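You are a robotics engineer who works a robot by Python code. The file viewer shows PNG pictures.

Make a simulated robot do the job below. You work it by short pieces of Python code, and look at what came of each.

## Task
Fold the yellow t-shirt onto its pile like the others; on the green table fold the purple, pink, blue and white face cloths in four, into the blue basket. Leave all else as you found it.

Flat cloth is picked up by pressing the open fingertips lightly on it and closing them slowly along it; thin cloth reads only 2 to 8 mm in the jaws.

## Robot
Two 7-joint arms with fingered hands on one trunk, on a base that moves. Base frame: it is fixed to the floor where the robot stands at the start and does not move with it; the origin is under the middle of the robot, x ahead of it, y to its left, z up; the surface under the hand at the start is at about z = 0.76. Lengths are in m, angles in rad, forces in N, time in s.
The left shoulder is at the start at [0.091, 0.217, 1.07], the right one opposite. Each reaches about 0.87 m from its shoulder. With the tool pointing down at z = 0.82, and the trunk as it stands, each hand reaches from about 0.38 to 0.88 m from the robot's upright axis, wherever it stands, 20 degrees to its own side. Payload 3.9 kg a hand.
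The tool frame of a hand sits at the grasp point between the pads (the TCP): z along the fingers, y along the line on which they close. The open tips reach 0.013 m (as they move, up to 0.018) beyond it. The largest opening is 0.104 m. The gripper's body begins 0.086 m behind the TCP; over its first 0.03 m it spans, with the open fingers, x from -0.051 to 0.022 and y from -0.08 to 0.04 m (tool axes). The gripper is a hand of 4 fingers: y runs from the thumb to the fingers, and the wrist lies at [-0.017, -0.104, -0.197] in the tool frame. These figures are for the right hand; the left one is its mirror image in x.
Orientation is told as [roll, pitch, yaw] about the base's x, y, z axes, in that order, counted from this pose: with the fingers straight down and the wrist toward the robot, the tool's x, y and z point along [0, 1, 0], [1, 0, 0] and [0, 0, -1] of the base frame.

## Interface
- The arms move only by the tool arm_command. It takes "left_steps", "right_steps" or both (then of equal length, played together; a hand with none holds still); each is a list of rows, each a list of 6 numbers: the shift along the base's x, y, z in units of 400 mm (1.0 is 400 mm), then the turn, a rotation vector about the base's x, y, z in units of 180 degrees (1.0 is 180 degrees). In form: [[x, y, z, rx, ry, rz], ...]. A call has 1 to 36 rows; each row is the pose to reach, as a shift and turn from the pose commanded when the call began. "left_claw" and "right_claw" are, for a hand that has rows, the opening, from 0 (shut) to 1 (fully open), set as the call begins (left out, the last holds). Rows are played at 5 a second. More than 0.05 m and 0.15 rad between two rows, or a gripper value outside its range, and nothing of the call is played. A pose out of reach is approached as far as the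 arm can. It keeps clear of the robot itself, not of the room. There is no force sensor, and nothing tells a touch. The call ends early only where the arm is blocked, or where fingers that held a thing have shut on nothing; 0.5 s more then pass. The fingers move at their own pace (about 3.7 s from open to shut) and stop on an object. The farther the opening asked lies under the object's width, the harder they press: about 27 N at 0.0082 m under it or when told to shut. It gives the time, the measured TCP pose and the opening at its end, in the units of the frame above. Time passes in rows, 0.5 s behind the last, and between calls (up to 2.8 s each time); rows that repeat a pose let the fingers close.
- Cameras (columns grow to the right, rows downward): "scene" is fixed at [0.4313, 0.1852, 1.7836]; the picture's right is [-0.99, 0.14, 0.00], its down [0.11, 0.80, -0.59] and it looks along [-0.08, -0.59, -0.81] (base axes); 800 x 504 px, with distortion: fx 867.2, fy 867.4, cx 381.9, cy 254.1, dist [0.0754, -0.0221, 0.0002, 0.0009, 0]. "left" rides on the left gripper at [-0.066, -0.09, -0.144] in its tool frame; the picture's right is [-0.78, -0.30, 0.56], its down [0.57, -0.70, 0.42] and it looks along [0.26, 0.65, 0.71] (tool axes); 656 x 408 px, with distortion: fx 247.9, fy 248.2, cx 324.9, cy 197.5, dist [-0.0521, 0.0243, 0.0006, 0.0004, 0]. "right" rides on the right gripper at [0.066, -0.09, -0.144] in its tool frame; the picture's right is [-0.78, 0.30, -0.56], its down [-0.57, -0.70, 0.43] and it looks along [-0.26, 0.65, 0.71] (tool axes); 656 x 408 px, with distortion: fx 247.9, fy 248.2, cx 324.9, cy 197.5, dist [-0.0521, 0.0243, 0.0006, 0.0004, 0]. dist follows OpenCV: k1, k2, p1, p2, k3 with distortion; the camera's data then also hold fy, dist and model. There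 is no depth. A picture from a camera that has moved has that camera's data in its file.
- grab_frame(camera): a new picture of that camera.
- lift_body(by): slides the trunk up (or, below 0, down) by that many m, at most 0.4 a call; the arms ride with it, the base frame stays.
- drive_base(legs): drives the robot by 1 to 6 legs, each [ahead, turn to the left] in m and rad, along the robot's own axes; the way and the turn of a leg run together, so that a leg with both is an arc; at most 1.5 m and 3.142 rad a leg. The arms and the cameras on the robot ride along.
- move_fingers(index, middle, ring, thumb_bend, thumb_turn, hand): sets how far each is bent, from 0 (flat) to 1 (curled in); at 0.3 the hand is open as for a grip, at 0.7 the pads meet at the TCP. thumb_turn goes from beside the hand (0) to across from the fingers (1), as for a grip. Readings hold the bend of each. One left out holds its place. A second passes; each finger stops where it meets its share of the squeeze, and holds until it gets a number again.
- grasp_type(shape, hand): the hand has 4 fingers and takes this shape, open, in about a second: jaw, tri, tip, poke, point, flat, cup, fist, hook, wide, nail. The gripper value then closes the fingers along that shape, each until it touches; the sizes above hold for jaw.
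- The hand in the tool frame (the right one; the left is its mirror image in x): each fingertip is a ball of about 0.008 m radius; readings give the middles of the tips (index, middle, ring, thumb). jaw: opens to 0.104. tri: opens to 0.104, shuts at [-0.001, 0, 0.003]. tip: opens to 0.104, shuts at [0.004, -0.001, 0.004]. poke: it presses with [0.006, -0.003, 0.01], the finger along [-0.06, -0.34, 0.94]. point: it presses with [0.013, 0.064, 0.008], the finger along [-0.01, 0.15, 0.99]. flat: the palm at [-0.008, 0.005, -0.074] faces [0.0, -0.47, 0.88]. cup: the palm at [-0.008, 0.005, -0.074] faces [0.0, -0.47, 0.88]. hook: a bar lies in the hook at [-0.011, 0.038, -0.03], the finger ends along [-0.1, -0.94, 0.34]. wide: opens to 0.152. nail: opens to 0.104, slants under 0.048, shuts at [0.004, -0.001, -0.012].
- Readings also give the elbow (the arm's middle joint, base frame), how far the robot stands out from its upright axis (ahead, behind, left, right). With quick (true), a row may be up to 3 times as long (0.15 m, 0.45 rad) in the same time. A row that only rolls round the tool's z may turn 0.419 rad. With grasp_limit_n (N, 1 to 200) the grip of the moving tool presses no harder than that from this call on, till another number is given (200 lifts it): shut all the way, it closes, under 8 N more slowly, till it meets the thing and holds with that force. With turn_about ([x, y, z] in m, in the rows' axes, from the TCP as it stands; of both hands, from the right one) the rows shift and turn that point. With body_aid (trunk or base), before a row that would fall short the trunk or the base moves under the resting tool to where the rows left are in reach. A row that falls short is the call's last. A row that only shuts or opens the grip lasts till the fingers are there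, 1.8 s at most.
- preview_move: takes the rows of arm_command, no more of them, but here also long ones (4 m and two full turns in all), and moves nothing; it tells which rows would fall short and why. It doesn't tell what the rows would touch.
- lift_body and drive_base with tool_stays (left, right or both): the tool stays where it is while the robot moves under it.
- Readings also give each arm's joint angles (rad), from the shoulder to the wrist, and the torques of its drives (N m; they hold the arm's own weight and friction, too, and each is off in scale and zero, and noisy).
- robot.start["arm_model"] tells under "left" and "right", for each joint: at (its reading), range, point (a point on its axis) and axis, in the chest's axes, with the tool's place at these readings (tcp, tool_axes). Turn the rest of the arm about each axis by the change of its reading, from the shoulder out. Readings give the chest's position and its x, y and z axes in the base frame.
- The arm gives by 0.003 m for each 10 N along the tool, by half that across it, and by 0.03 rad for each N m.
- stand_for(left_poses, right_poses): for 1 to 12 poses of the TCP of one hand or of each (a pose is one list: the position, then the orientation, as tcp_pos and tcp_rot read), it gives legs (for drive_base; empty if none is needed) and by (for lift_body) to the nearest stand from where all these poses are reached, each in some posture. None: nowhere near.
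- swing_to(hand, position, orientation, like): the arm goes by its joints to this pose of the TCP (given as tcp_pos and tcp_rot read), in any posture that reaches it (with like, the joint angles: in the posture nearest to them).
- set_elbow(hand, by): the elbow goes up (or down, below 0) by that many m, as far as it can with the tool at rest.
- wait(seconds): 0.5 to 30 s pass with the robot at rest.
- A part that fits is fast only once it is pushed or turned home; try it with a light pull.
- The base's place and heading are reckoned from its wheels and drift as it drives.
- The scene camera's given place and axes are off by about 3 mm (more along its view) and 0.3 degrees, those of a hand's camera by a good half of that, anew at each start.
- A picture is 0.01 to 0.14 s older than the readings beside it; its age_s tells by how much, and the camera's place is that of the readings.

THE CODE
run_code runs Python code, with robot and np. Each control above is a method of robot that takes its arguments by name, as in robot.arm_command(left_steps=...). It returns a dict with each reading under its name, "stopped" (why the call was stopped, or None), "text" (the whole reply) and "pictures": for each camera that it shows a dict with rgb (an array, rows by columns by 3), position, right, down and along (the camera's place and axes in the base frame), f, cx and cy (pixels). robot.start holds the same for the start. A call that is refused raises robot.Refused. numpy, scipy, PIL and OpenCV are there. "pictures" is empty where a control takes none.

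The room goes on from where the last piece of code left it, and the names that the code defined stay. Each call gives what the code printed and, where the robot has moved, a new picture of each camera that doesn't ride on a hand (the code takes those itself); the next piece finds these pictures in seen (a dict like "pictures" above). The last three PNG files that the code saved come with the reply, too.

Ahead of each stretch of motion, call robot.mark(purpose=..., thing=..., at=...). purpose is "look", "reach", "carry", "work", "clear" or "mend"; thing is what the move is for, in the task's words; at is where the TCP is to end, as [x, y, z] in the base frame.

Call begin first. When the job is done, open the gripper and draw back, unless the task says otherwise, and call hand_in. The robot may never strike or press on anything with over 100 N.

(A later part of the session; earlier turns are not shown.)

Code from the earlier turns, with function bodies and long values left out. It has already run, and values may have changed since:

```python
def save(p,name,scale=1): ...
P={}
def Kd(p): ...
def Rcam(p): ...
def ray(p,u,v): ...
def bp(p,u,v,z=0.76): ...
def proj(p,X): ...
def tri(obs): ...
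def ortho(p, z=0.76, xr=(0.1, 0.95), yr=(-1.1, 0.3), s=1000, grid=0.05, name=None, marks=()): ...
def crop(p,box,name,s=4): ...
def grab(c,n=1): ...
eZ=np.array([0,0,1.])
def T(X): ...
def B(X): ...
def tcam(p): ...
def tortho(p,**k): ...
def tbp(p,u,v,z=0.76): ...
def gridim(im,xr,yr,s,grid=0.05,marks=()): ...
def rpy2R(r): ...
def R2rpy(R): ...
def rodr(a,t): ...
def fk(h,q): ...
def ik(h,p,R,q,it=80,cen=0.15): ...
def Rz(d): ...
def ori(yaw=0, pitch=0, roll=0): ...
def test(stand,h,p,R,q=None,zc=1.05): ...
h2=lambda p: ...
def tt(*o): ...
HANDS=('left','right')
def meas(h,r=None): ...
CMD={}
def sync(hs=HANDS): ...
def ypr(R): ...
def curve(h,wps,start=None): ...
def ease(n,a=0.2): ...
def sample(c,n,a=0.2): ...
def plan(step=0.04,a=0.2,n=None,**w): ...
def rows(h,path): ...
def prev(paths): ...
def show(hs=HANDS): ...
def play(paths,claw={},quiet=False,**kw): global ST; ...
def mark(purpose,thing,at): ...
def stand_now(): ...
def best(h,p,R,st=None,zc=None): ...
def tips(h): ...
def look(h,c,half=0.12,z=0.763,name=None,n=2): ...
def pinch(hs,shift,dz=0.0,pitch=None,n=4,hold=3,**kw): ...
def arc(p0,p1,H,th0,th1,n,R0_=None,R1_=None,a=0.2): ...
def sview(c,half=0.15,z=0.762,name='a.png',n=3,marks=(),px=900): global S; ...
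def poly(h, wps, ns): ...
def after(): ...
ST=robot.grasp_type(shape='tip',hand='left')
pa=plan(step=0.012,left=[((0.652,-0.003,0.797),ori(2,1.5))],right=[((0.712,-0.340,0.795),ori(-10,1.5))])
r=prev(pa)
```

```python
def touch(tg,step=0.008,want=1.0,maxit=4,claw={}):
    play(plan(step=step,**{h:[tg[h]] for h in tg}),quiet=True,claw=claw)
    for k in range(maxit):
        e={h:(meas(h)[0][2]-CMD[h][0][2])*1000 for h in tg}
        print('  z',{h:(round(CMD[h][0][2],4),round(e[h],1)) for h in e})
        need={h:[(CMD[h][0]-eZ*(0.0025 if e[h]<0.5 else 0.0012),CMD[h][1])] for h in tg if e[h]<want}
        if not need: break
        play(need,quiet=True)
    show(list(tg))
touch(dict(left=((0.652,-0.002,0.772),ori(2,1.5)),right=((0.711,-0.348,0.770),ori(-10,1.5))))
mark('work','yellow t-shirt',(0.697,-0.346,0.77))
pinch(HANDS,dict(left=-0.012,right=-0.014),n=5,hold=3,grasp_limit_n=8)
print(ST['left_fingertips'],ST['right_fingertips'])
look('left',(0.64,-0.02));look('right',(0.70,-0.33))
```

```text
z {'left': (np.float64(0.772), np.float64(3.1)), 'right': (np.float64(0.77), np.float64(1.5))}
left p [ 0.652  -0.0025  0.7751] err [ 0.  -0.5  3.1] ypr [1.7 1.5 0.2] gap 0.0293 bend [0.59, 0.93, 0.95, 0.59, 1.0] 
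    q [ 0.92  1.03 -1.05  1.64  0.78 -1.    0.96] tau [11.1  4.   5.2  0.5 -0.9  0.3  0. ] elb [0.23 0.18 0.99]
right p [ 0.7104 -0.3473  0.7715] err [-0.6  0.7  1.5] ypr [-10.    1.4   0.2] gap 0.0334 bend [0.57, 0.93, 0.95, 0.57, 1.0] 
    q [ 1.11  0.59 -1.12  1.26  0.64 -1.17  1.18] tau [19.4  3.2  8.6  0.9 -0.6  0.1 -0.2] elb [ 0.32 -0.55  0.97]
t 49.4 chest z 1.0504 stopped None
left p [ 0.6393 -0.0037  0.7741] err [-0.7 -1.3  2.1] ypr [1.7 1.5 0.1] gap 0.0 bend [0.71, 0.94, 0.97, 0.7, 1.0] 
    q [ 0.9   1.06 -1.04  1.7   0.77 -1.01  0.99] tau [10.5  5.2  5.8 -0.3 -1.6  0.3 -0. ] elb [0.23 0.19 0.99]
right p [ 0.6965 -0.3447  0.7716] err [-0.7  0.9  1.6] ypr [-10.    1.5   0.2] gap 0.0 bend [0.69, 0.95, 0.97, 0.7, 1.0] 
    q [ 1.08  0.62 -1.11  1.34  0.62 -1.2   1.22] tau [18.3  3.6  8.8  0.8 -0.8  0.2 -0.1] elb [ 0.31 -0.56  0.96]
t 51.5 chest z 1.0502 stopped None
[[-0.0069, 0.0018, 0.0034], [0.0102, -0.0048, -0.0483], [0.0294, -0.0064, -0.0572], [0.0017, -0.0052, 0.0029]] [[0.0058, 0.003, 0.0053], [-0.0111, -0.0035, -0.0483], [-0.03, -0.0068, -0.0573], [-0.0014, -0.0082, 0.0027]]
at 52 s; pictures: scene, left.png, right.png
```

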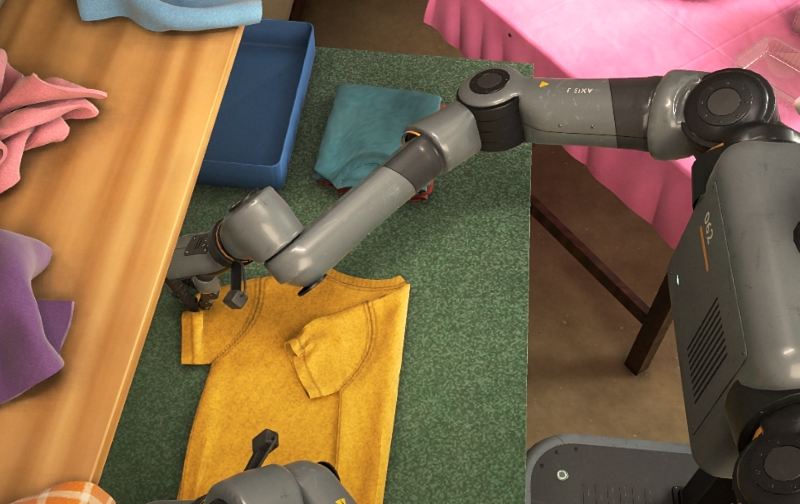

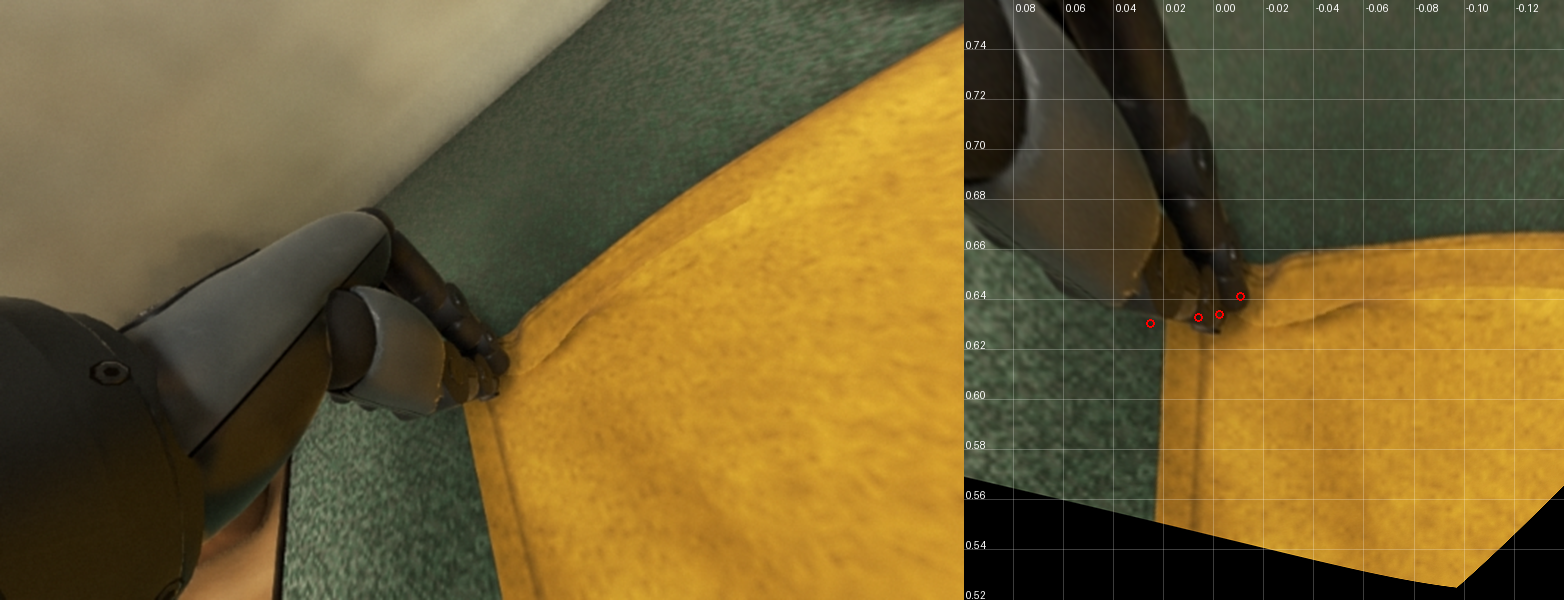

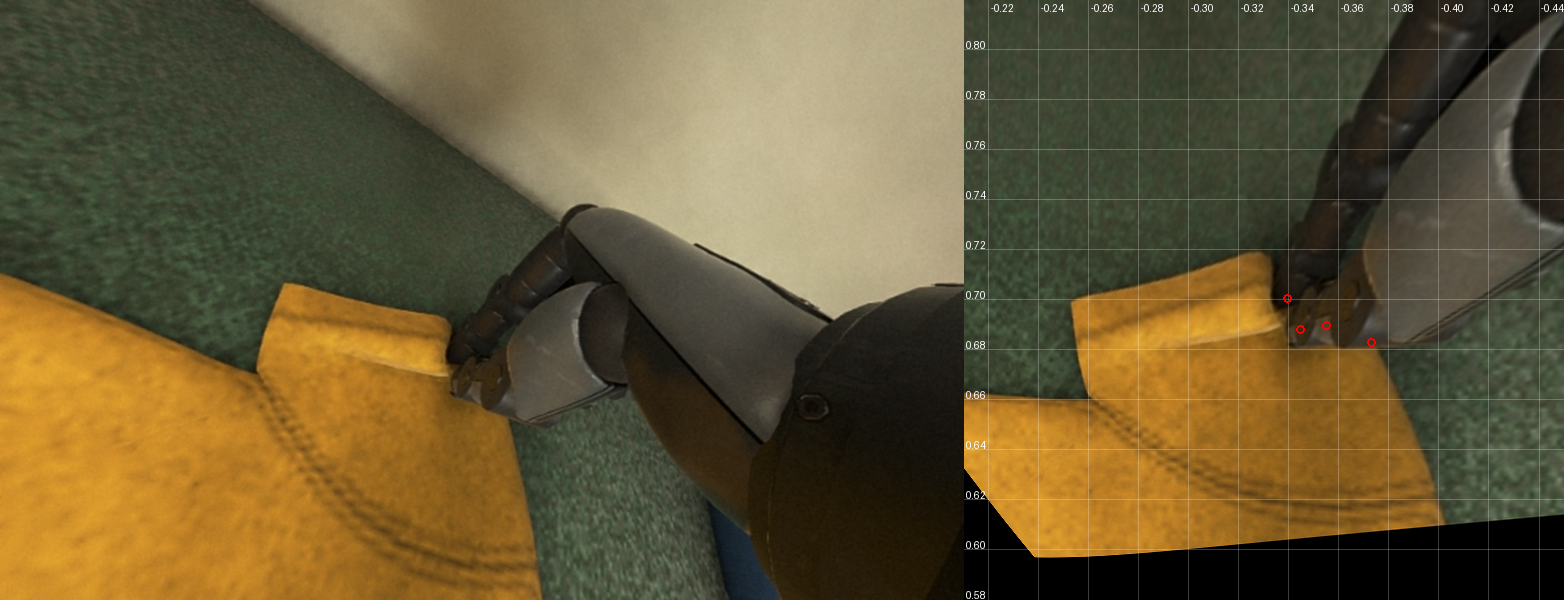

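```python
mark('work','yellow t-shirt',(0.49,-0.339,0.79))
pa={'right':poly('right',[((0.688,-0.345,0.785),),((0.605,-0.343,0.868),ori(-3,1.5)),((0.59,-0.342,0.874),)],[2,6,1]),
    'left':poly('left',[((0.635,-0.003,0.783),),((0.604,-0.002,0.812),ori(5,1.5)),((0.598,-0.002,0.816),)],[2,6,1])}
play(pa)
print(ST['left_fingertips'],ST['right_fingertips'])
look('left',(0.58,-0.1),0.2);look('right',(0.58,-0.30),0.15)
sview((0.53,-0.27),(0.25,0.25))
```

```text
right p [ 0.5893 -0.3419  0.8744] err [-0.7  0.1  0.4] ypr [-3.   1.6  0.2] gap 0.0 bend [0.7, 1.0, 1.0, 0.7, 1.0] 
    q [ 1.05  0.92 -0.98  1.95  0.74 -1.46  1.25] tau [17.5  3.6 11.1  0.5 -0.9  0.3 -0.1] elb [ 0.28 -0.64  1.  ]
left p [ 0.5975 -0.0017  0.8162] err [-0.5  0.3  0.2] ypr [4.8 1.7 0.2] gap 0.0 bend [0.7, 0.93, 0.95, 0.7, 1.0] 
    q [ 0.88  1.21 -0.99  1.93  0.78 -1.12  1.11] tau [11.2  5.   6.9  0.7 -1.6  0.5  0. ] elb [0.2  0.21 1.01]
t 54.0 chest z 1.0507 stopped None
[[-0.0069, 0.0018, 0.0034], [0.0109, -0.0043, -0.046], [0.0298, -0.007, -0.0538], [0.0029, -0.008, 0.0033]] [[0.0071, 0.0035, 0.0041], [-0.0117, -0.002, -0.0585], [-0.03, -0.0043, -0.0639], [-0.002, -0.0077, 0.0033]]
at 57 s; pictures: scene, left.png, right.png, a.png
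```

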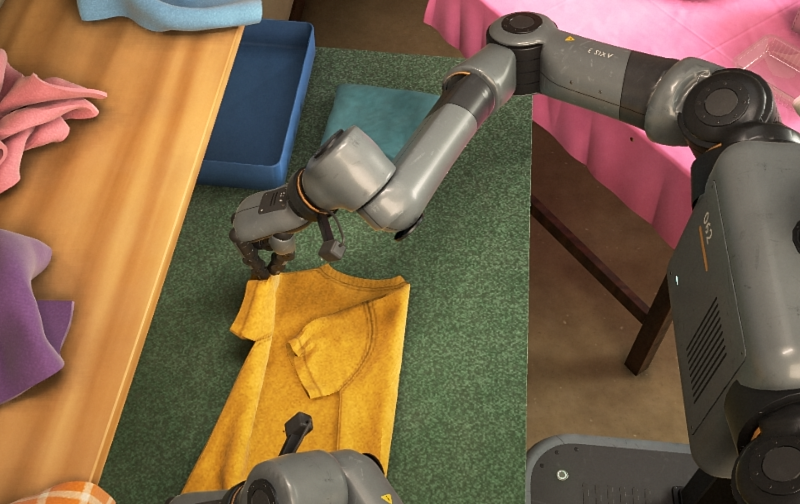

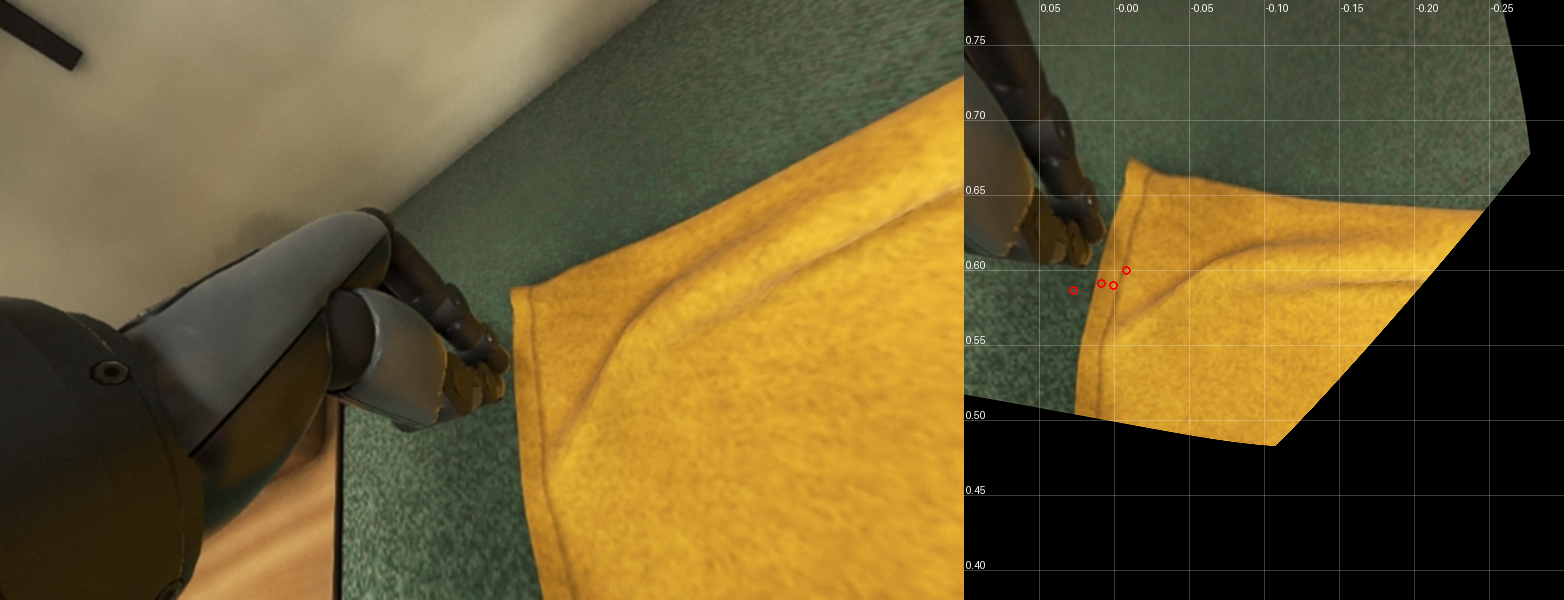

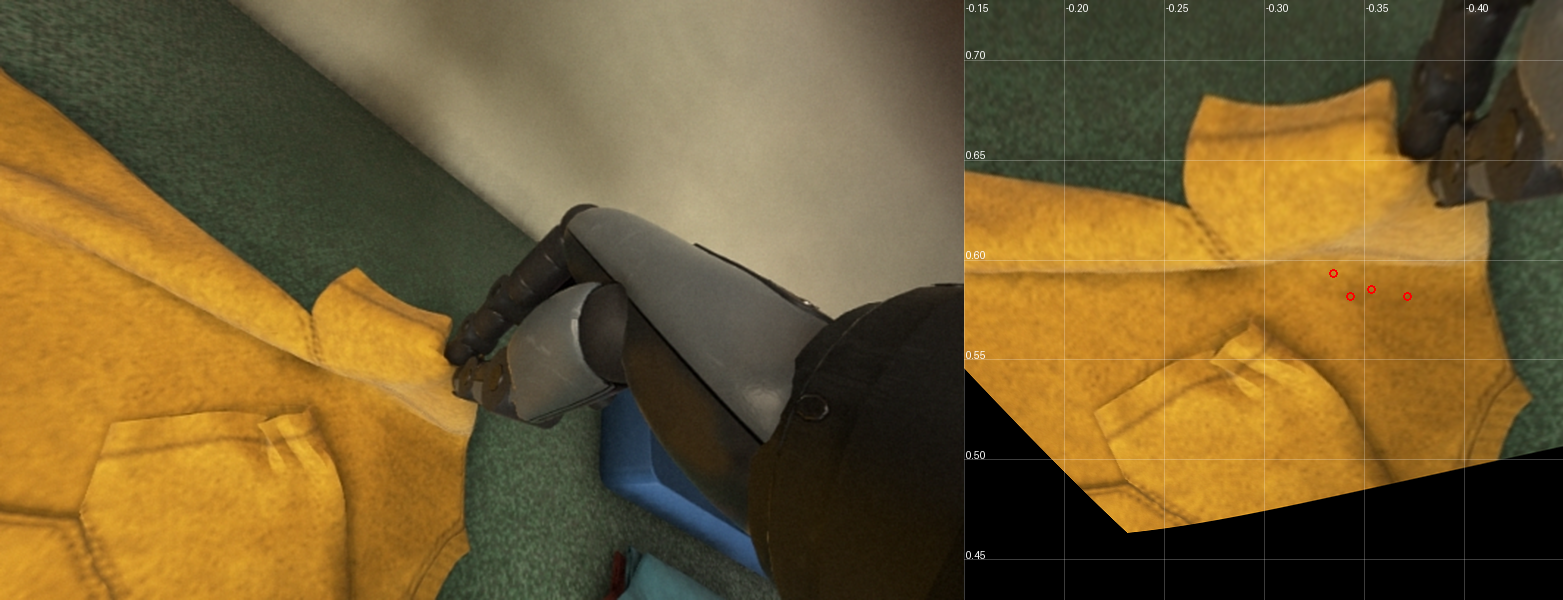

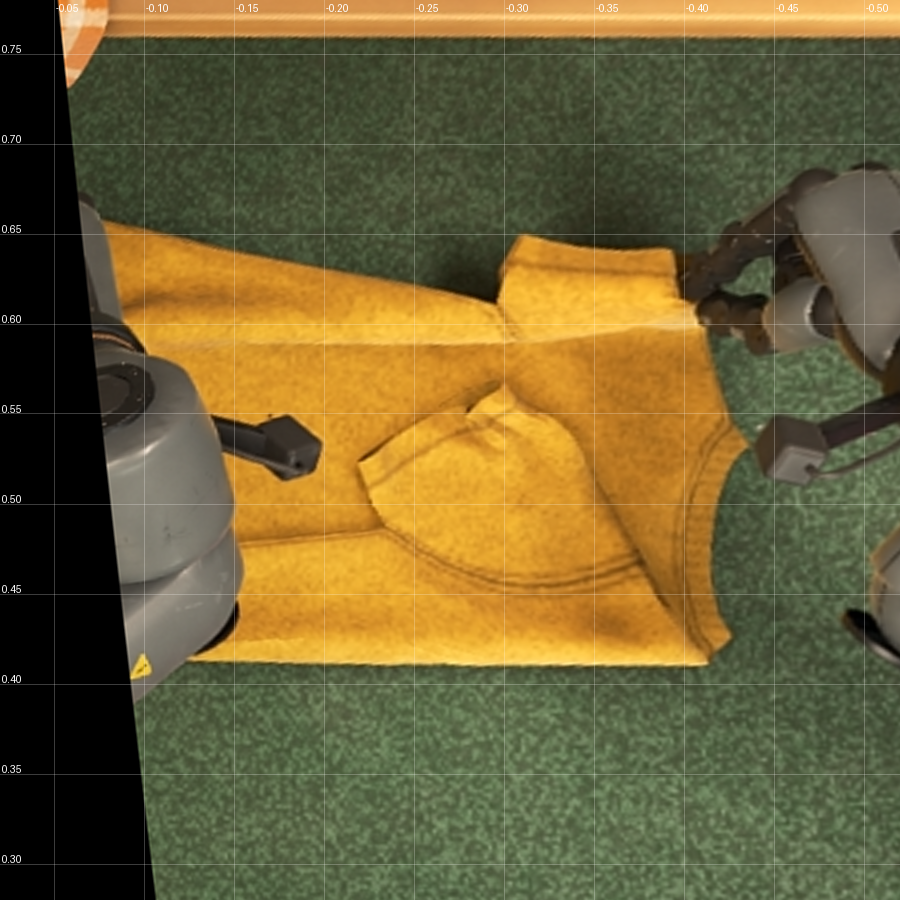

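```python
def tipxy(h,claw):
    sx=1 if h=='right' else -1
    return np.array([sx*0.0095,0.007+0.052*claw,0.004]),np.array([0,-0.008-0.052*claw,0.003])
def pose_for(h,which,xy,dirdeg,claw,z,pitch=1.5):
    # which: 'index' or 'thumb' is to stand at xy; dirdeg: heading of the line thumb->index
    i,t=tipxy(h,claw); off=np.degrees(np.arctan2(i[0]-t[0],i[1]-t[1]))
    R=ori(dirdeg-off,pitch); q=R@(i if which=='index' else t)
    return np.array([xy[0]-q[0],xy[1]-q[1],z]),R
p,R=pose_for('left','index',(0.666,-0.015),30,0.37,0.795)
print(p,ypr(R))
pa=plan(step=0.022,left=[((0.62,-0.015,0.815),ori(20,1.5)),(p,R)])
r=prev(pa)
if 'every row' in r['text']:
    mark('mend','yellow t-shirt',p)
    play(pa,claw=dict(left=0.37)); print(tips('left'))
    look('left',(0.63,-0.03))
```

```text
[ 0.6397 -0.0247  0.795 ] [40.0728  1.5     0.    ]
preview 12 rows: every row is in reach
left fingertips at the last pose, as now bent (base frame): [[0.616, -0.19, 0.792], [0.604, -0.176, 0.844], [0.593, -0.16, 0.852], [0.605, -0.184, 0.793]]
left p [ 0.64   -0.0252  0.7952] err [ 0.3 -0.5  0.2] ypr [40.1  1.5  0.1] gap 0.0389 bend [0.56, 0.93, 0.95, 0.54, 1.0] 
    q [ 1.01  0.84 -1.06  1.61  0.61 -1.54  1.62] tau [13.   4.2  6.4  1.6 -2.   0.2  0.1] elb [0.27 0.13 0.98]
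t 61.9 chest z 1.0507 stopped None
[[ 0.6657 -0.0159  0.792 ]
 [ 0.6288 -0.0204  0.8411]
 [ 0.6144 -0.0078  0.8488]
 [ 0.6184 -0.0437  0.7916]]
at 62 s; pictures: scene, left.png
```

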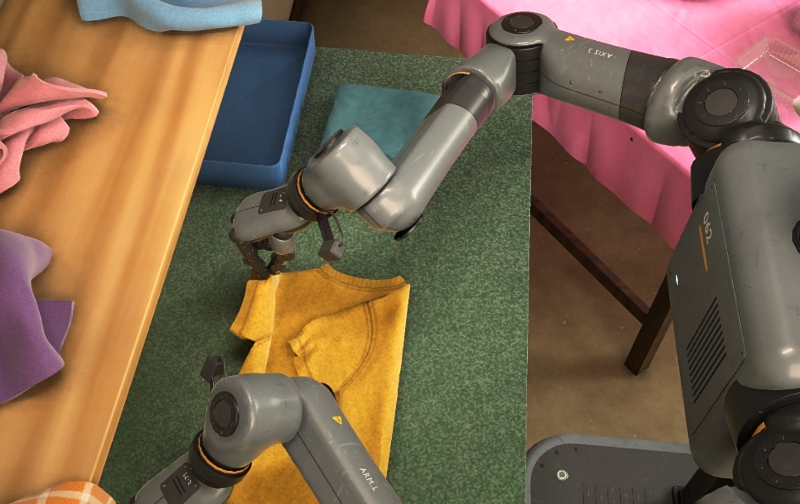

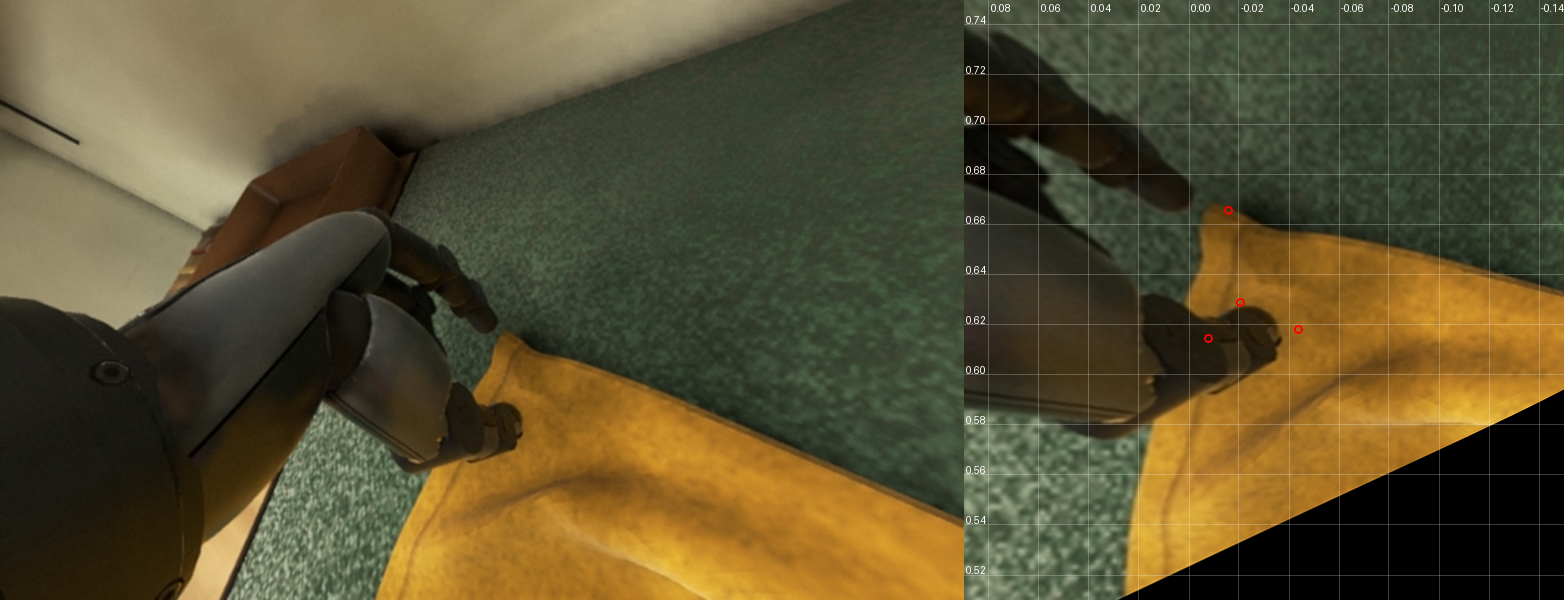

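```python
p,R=pose_for('left','index',(0.659,-0.015),30,0.37,0.774)
touch(dict(left=(p,R)))
pinch(['left'],-0.016,n=6,hold=3,grasp_limit_n=8)
print(ST['left_fingertips'])
look('left',(0.63,-0.03)); crop(P['left'],(240,170,440,330),'c.png',5)
```

```text
z {'left': (np.float64(0.774), np.float64(1.0))}
left p [ 0.6331 -0.0249  0.775 ] err [ 0.4 -0.2  1. ] ypr [40.1  1.5  0.1] gap 0.0389 bend [0.56, 0.93, 0.95, 0.54, 1.0] 
    q [ 0.98  0.85 -1.1   1.62  0.59 -1.52  1.65] tau [12.4  3.8  5.9  1.3 -1.8  0.   0.1] elb [0.27 0.14 0.97]
t 62.9 chest z 1.0508 stopped None
left p [ 0.6201 -0.0353  0.7744] err [-0.4 -0.3  0.4] ypr [40.1  1.5  0.1] gap 0.0 bend [0.71, 0.95, 0.97, 0.7, 1.0] 
    q [ 0.97  0.85 -1.09  1.68  0.58 -1.55  1.68] tau [11.6  3.4  6.9  0.7 -2.1  0.1  0. ] elb [0.26 0.14 0.97]
t 65.3 chest z 1.0507 stopped None
[[-0.0069, 0.0006, 0.0026], [0.0113, -0.0026, -0.0489], [0.0296, -0.0068, -0.0576], [0.0023, -0.0063, 0.0025]]
at 66 s; pictures: scene, left.png, c.png
```

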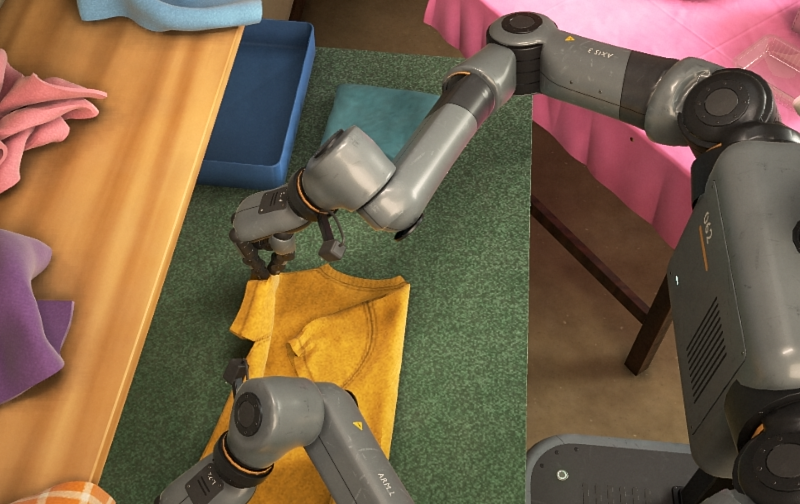

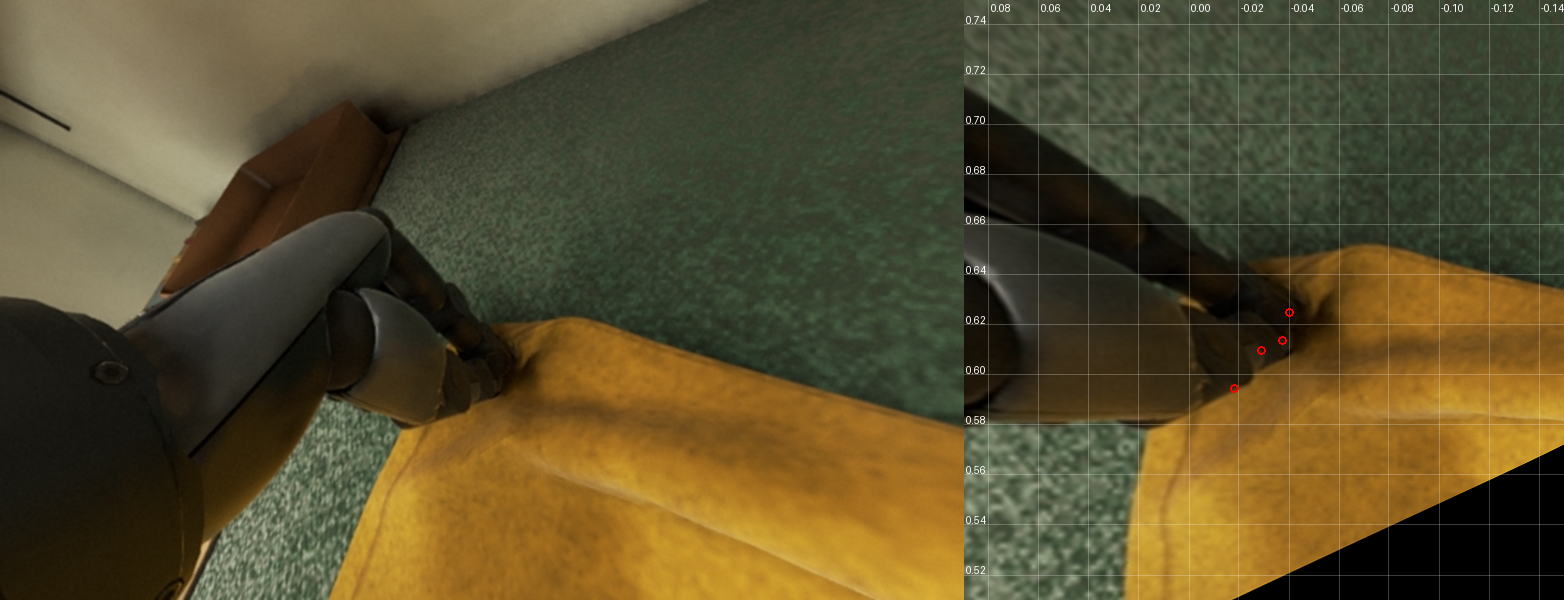

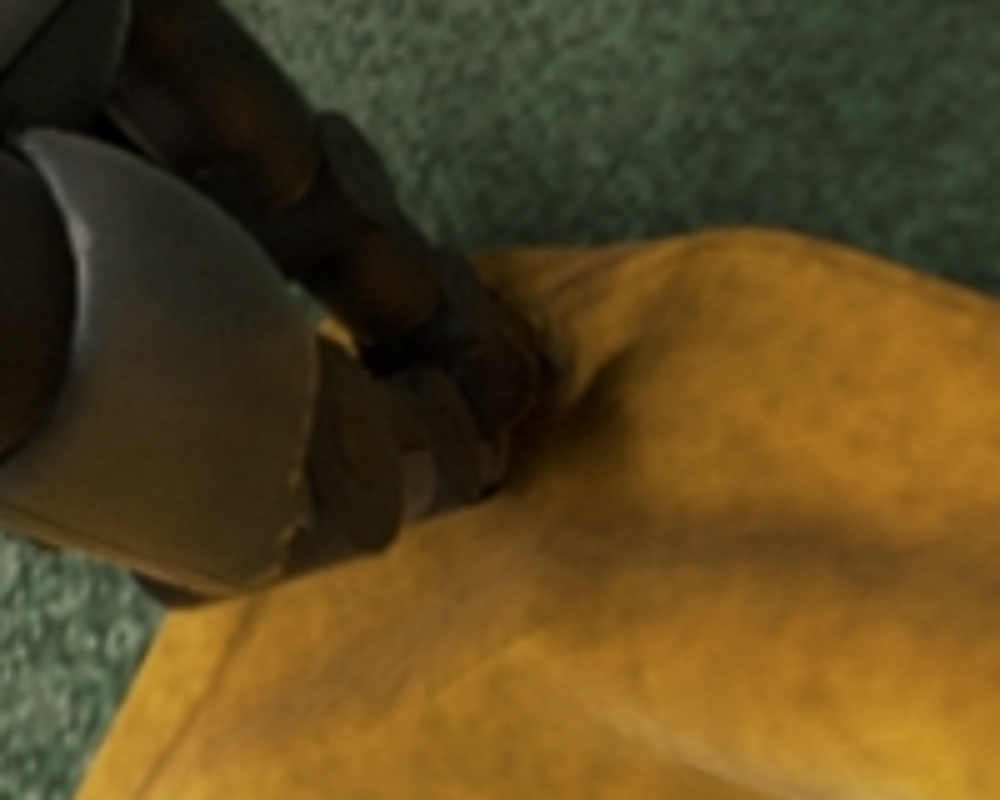

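```python
p,R=pose_for('left','index',(0.648,-0.022),25,0.42,0.79,pitch=-0.7)
mark('mend','yellow t-shirt',p)
pa=poly('left',[(CMD['left'][0]+0.012*eZ,),(p,R)],[2,6])
play({'left':pa[:2]},quiet=True); play({'left':pa[2:]},claw=dict(left=0.42)); print(tips('left'))
look('left',(0.63,-0.03)); crop(P['left'],(240,170,440,330),'c.png',5)
```

```text
left p [ 0.6191 -0.0311  0.79  ] err [ 0.3 -0.8  0. ] ypr [34.2 -0.5  0.3] gap 0.0444 bend [0.54, 0.93, 0.95, 0.54, 1.0] 
    q [ 0.97  0.91 -1.05  1.72  0.64 -1.51  1.56] tau [12.3  3.9  6.4  1.3 -2.   0.1  0. ] elb [0.26 0.15 0.98]
t 67.9 chest z 1.0508 stopped None
[[ 0.6483 -0.0223  0.7856]
 [ 0.6111 -0.024   0.836 ]
 [ 0.5965 -0.0102  0.8449]
 [ 0.593  -0.0479  0.7876]]
at 68 s; pictures: scene, left.png, c.png
```

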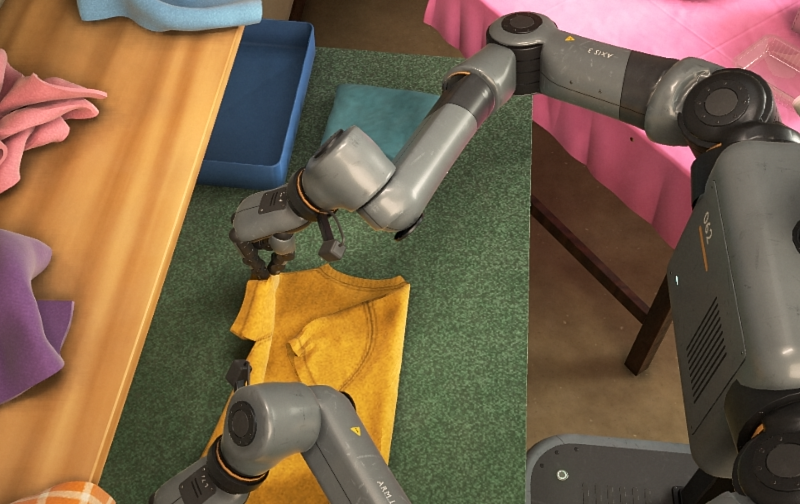

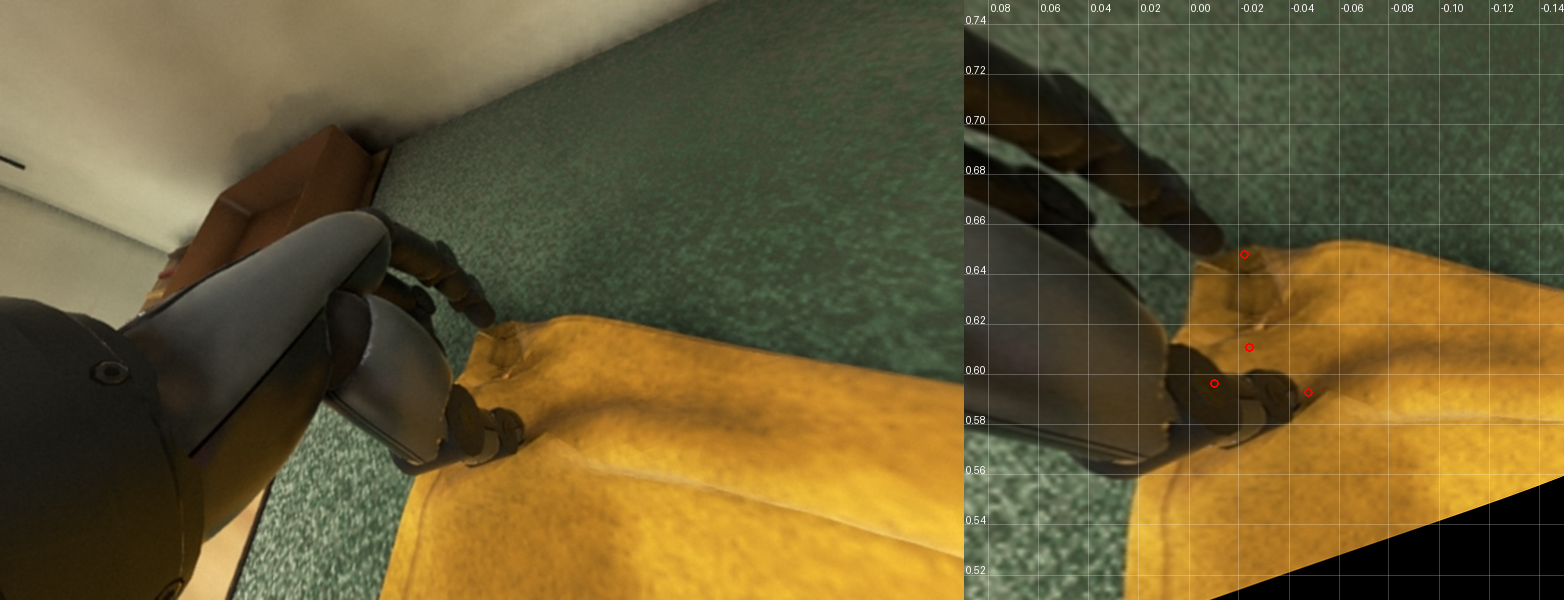

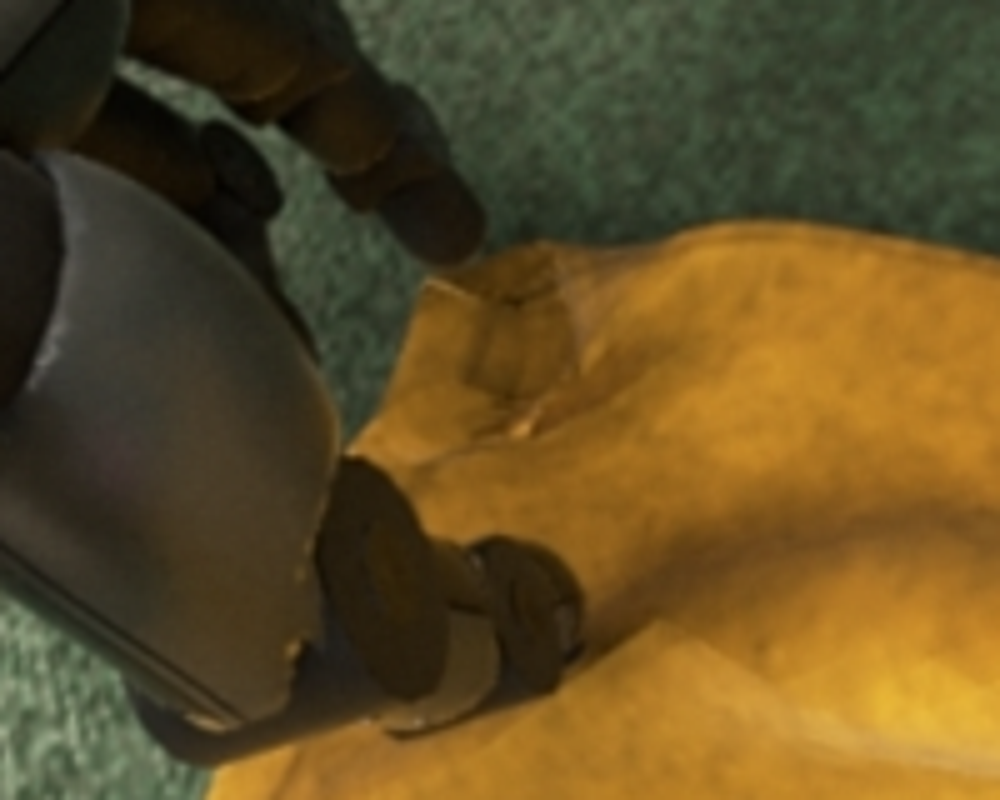

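```python
p,R=pose_for('left','index',(0.646,-0.036),10,0.42,0.773,pitch=0.8)
play(plan(step=0.012,left=[(p+0.012*eZ,R)]),quiet=True)
touch(dict(left=(p,R)),want=1.6)
print(tips('left'))
p,R=CMD['left']; y=R[:,1]*[1,1,0]
play({'left':[(p-0.006*y*min(1,(i+1)/4),R) for i in range(6)]},claw=dict(left=0.13))
print(ST['left_fingertips'])
look('left',(0.63,-0.03)); crop(P['left'],(240,170,440,330),'c.png',5)
```

```text
z {'left': (np.float64(0.773), np.float64(1.1))}
  z {'left': (np.float64(0.7718), np.float64(2.4))}
left p [ 0.6155 -0.0369  0.7742] err [-0.1 -0.4  2.4] ypr [19.1  0.9  0.1] gap 0.0425 bend [0.54, 0.93, 0.95, 0.53, 1.0] 
    q [ 0.92  0.98 -1.08  1.78  0.62 -1.3   1.39] tau [10.2  4.   6.2  1.  -1.3  0.2  0.1] elb [0.24 0.17 0.98]
t 71.6 chest z 1.0511 stopped None
[[ 0.6446 -0.0361  0.7698]
 [ 0.6084 -0.0282  0.8201]
 [ 0.5977 -0.0111  0.8288]
 [ 0.5861 -0.0469  0.7702]]
left p [ 0.6093 -0.039   0.7724] err [-0.6 -0.5  0.6] ypr [19.1  0.7  0.1] gap 0.0139 bend [0.71, 0.98, 1.0, 0.64, 1.0] 
    q [ 0.91  0.99 -1.08  1.8   0.61 -1.31  1.4 ] tau [10.9  5.3  6.2  1.2 -1.6  0.2  0. ] elb [0.24 0.17 0.98]
t 73.3 chest z 1.0511 stopped None
[[-0.007, 0.0064, 0.0026], [0.0105, -0.0028, -0.0527], [0.0291, -0.0079, -0.0613], [0.0001, -0.0118, 0.0014]]
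at 73 s; pictures: scene, left.png, c.png
```

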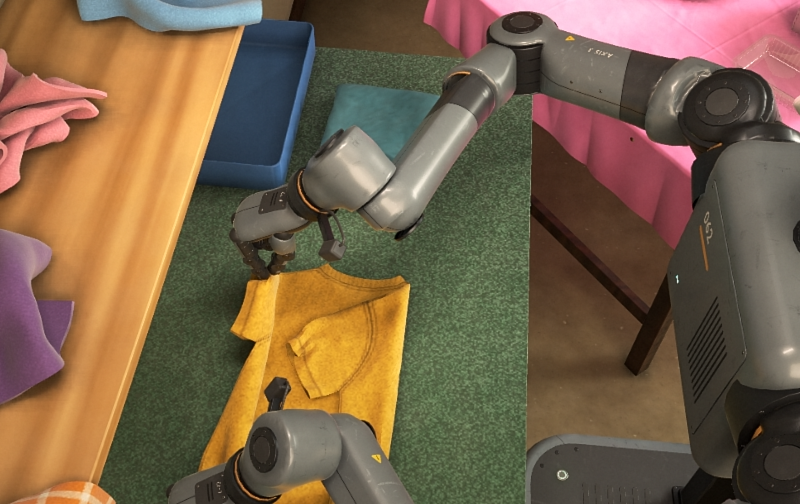

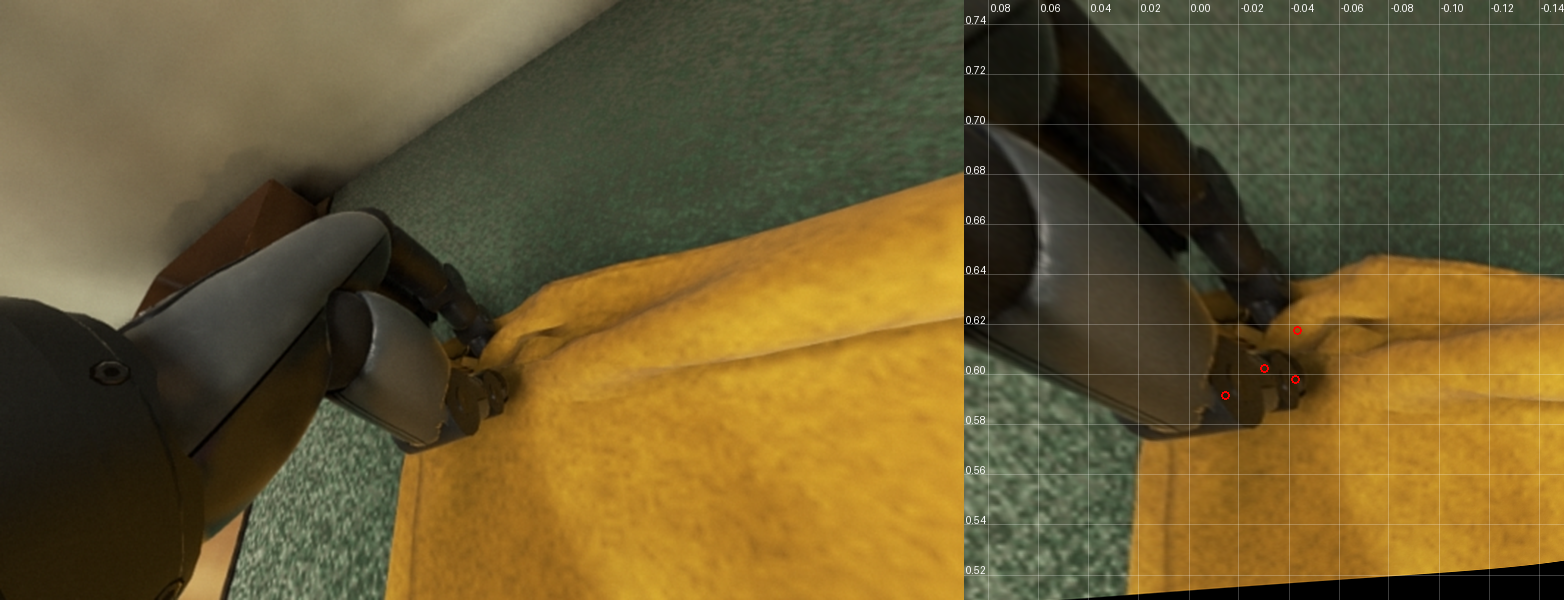

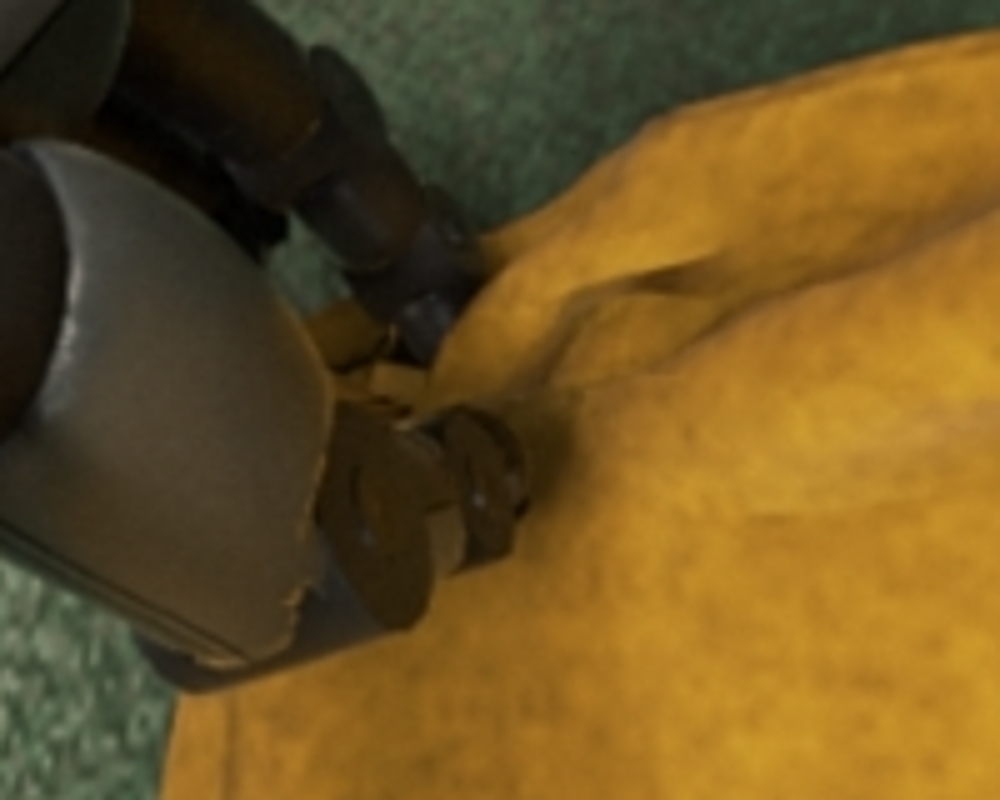

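```python
pinch(['left'],0.0,dz=-0.001,n=2,hold=3,grasp_limit_n=8)
print(ST['left_fingertips'])
mark('work','yellow t-shirt',(0.60,-0.015,0.808))
play({'left':poly('left',[((0.61,-0.034,0.785),),((0.60,-0.015,0.806),ori(10,1))],[3,4])})
print(ST['left_fingertips'])
look('left',(0.58,-0.08),0.15); crop(P['left'],(240,170,440,330),'c.png',5)
```

```text
left p [ 0.6092 -0.0392  0.7728] err [-0.8 -0.7  2. ] ypr [19.1  0.8  0.1] gap 0.0103 bend [0.71, 1.0, 1.0, 0.66, 1.0] 
    q [ 0.91  0.98 -1.08  1.8   0.61 -1.31  1.4 ] tau [10.5  3.8  5.9  0.6 -1.4  0.1 -0. ] elb [0.24 0.17 0.98]
t 74.4 chest z 1.0511 stopped None
[[-0.007, 0.0064, 0.0026], [0.0112, -0.0016, -0.0572], [0.0299, -0.0051, -0.0647], [-0.0003, -0.0109, 0.0018]]
left p [ 0.6    -0.0153  0.8069] err [-0.  -0.3  0.9] ypr [9.9 0.9 0.2] gap 0.0101 bend [0.71, 1.0, 1.0, 0.66, 1.0] 
    q [ 0.89  1.13 -1.    1.9   0.73 -1.21  1.21] tau [11.7  4.6  7.   0.5 -2.   0.2  0. ] elb [0.22 0.2  1.  ]
t 76.3 chest z 1.0511 stopped None
[[-0.007, 0.0064, 0.0026], [0.0112, -0.0016, -0.0572], [0.0299, -0.0051, -0.0647], [-0.0003, -0.0109, 0.0018]]
at 77 s; pictures: scene, left.png, c.png
```

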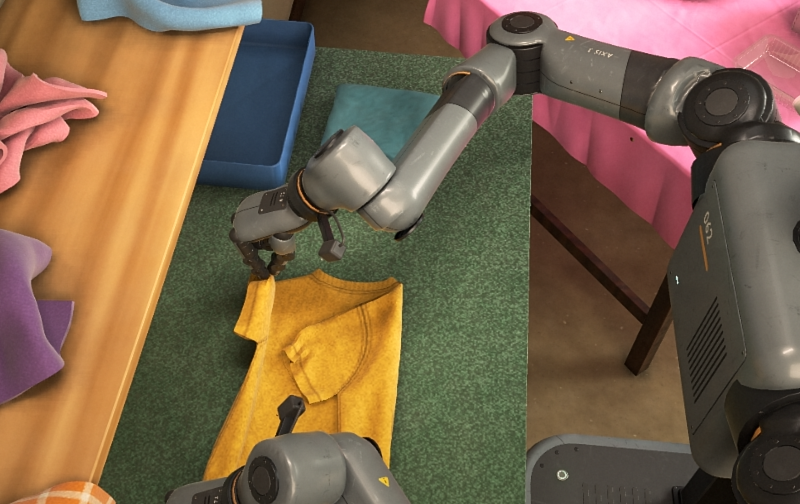

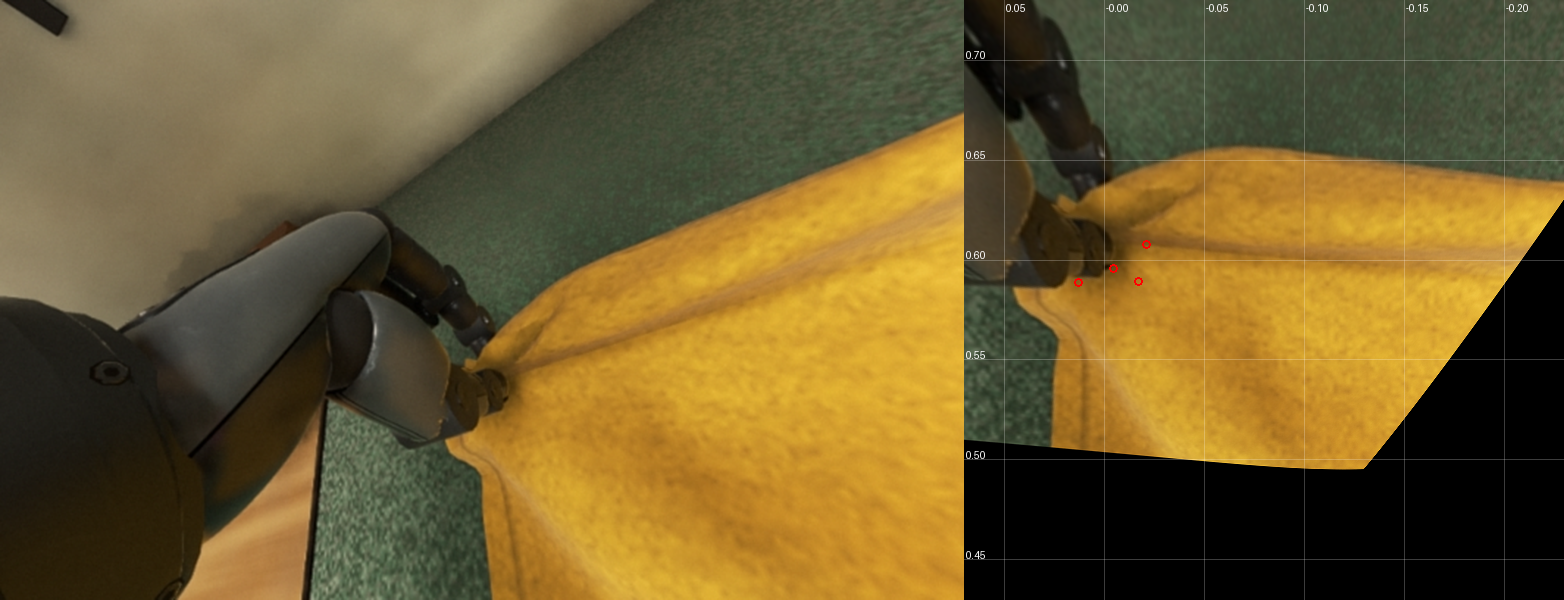

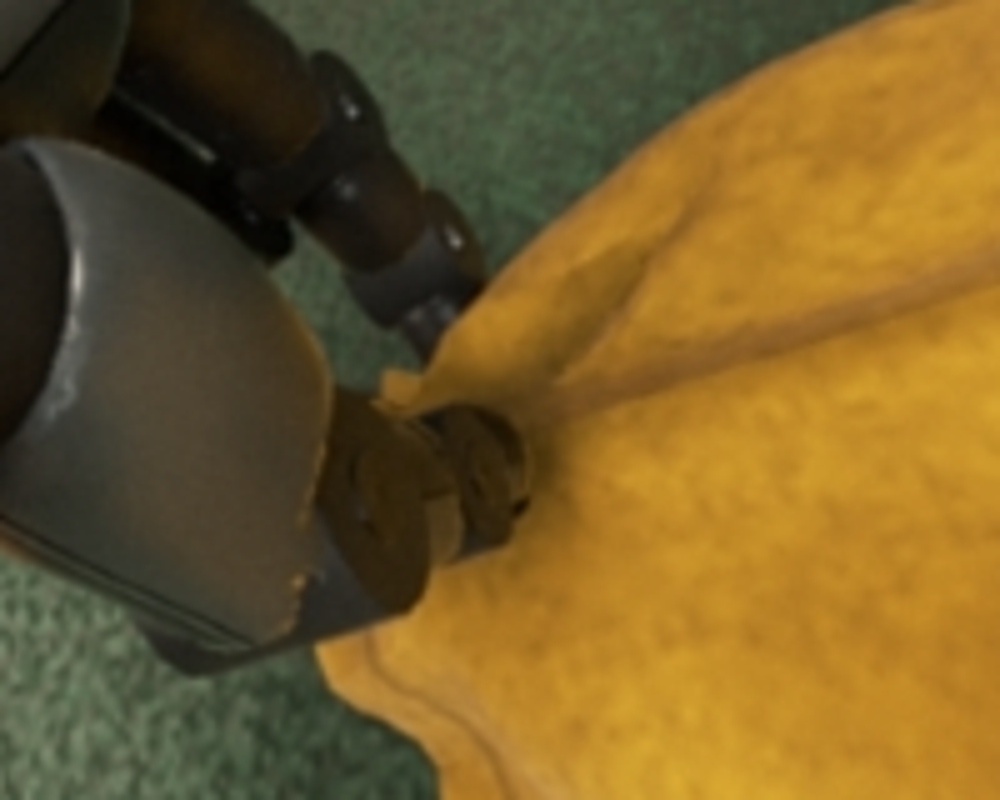

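```python
sview((0.53,-0.27),(0.25,0.25))
look('right',(0.56,-0.22),0.25)
```

```text
at 77 s; pictures: a.png, right.png
```

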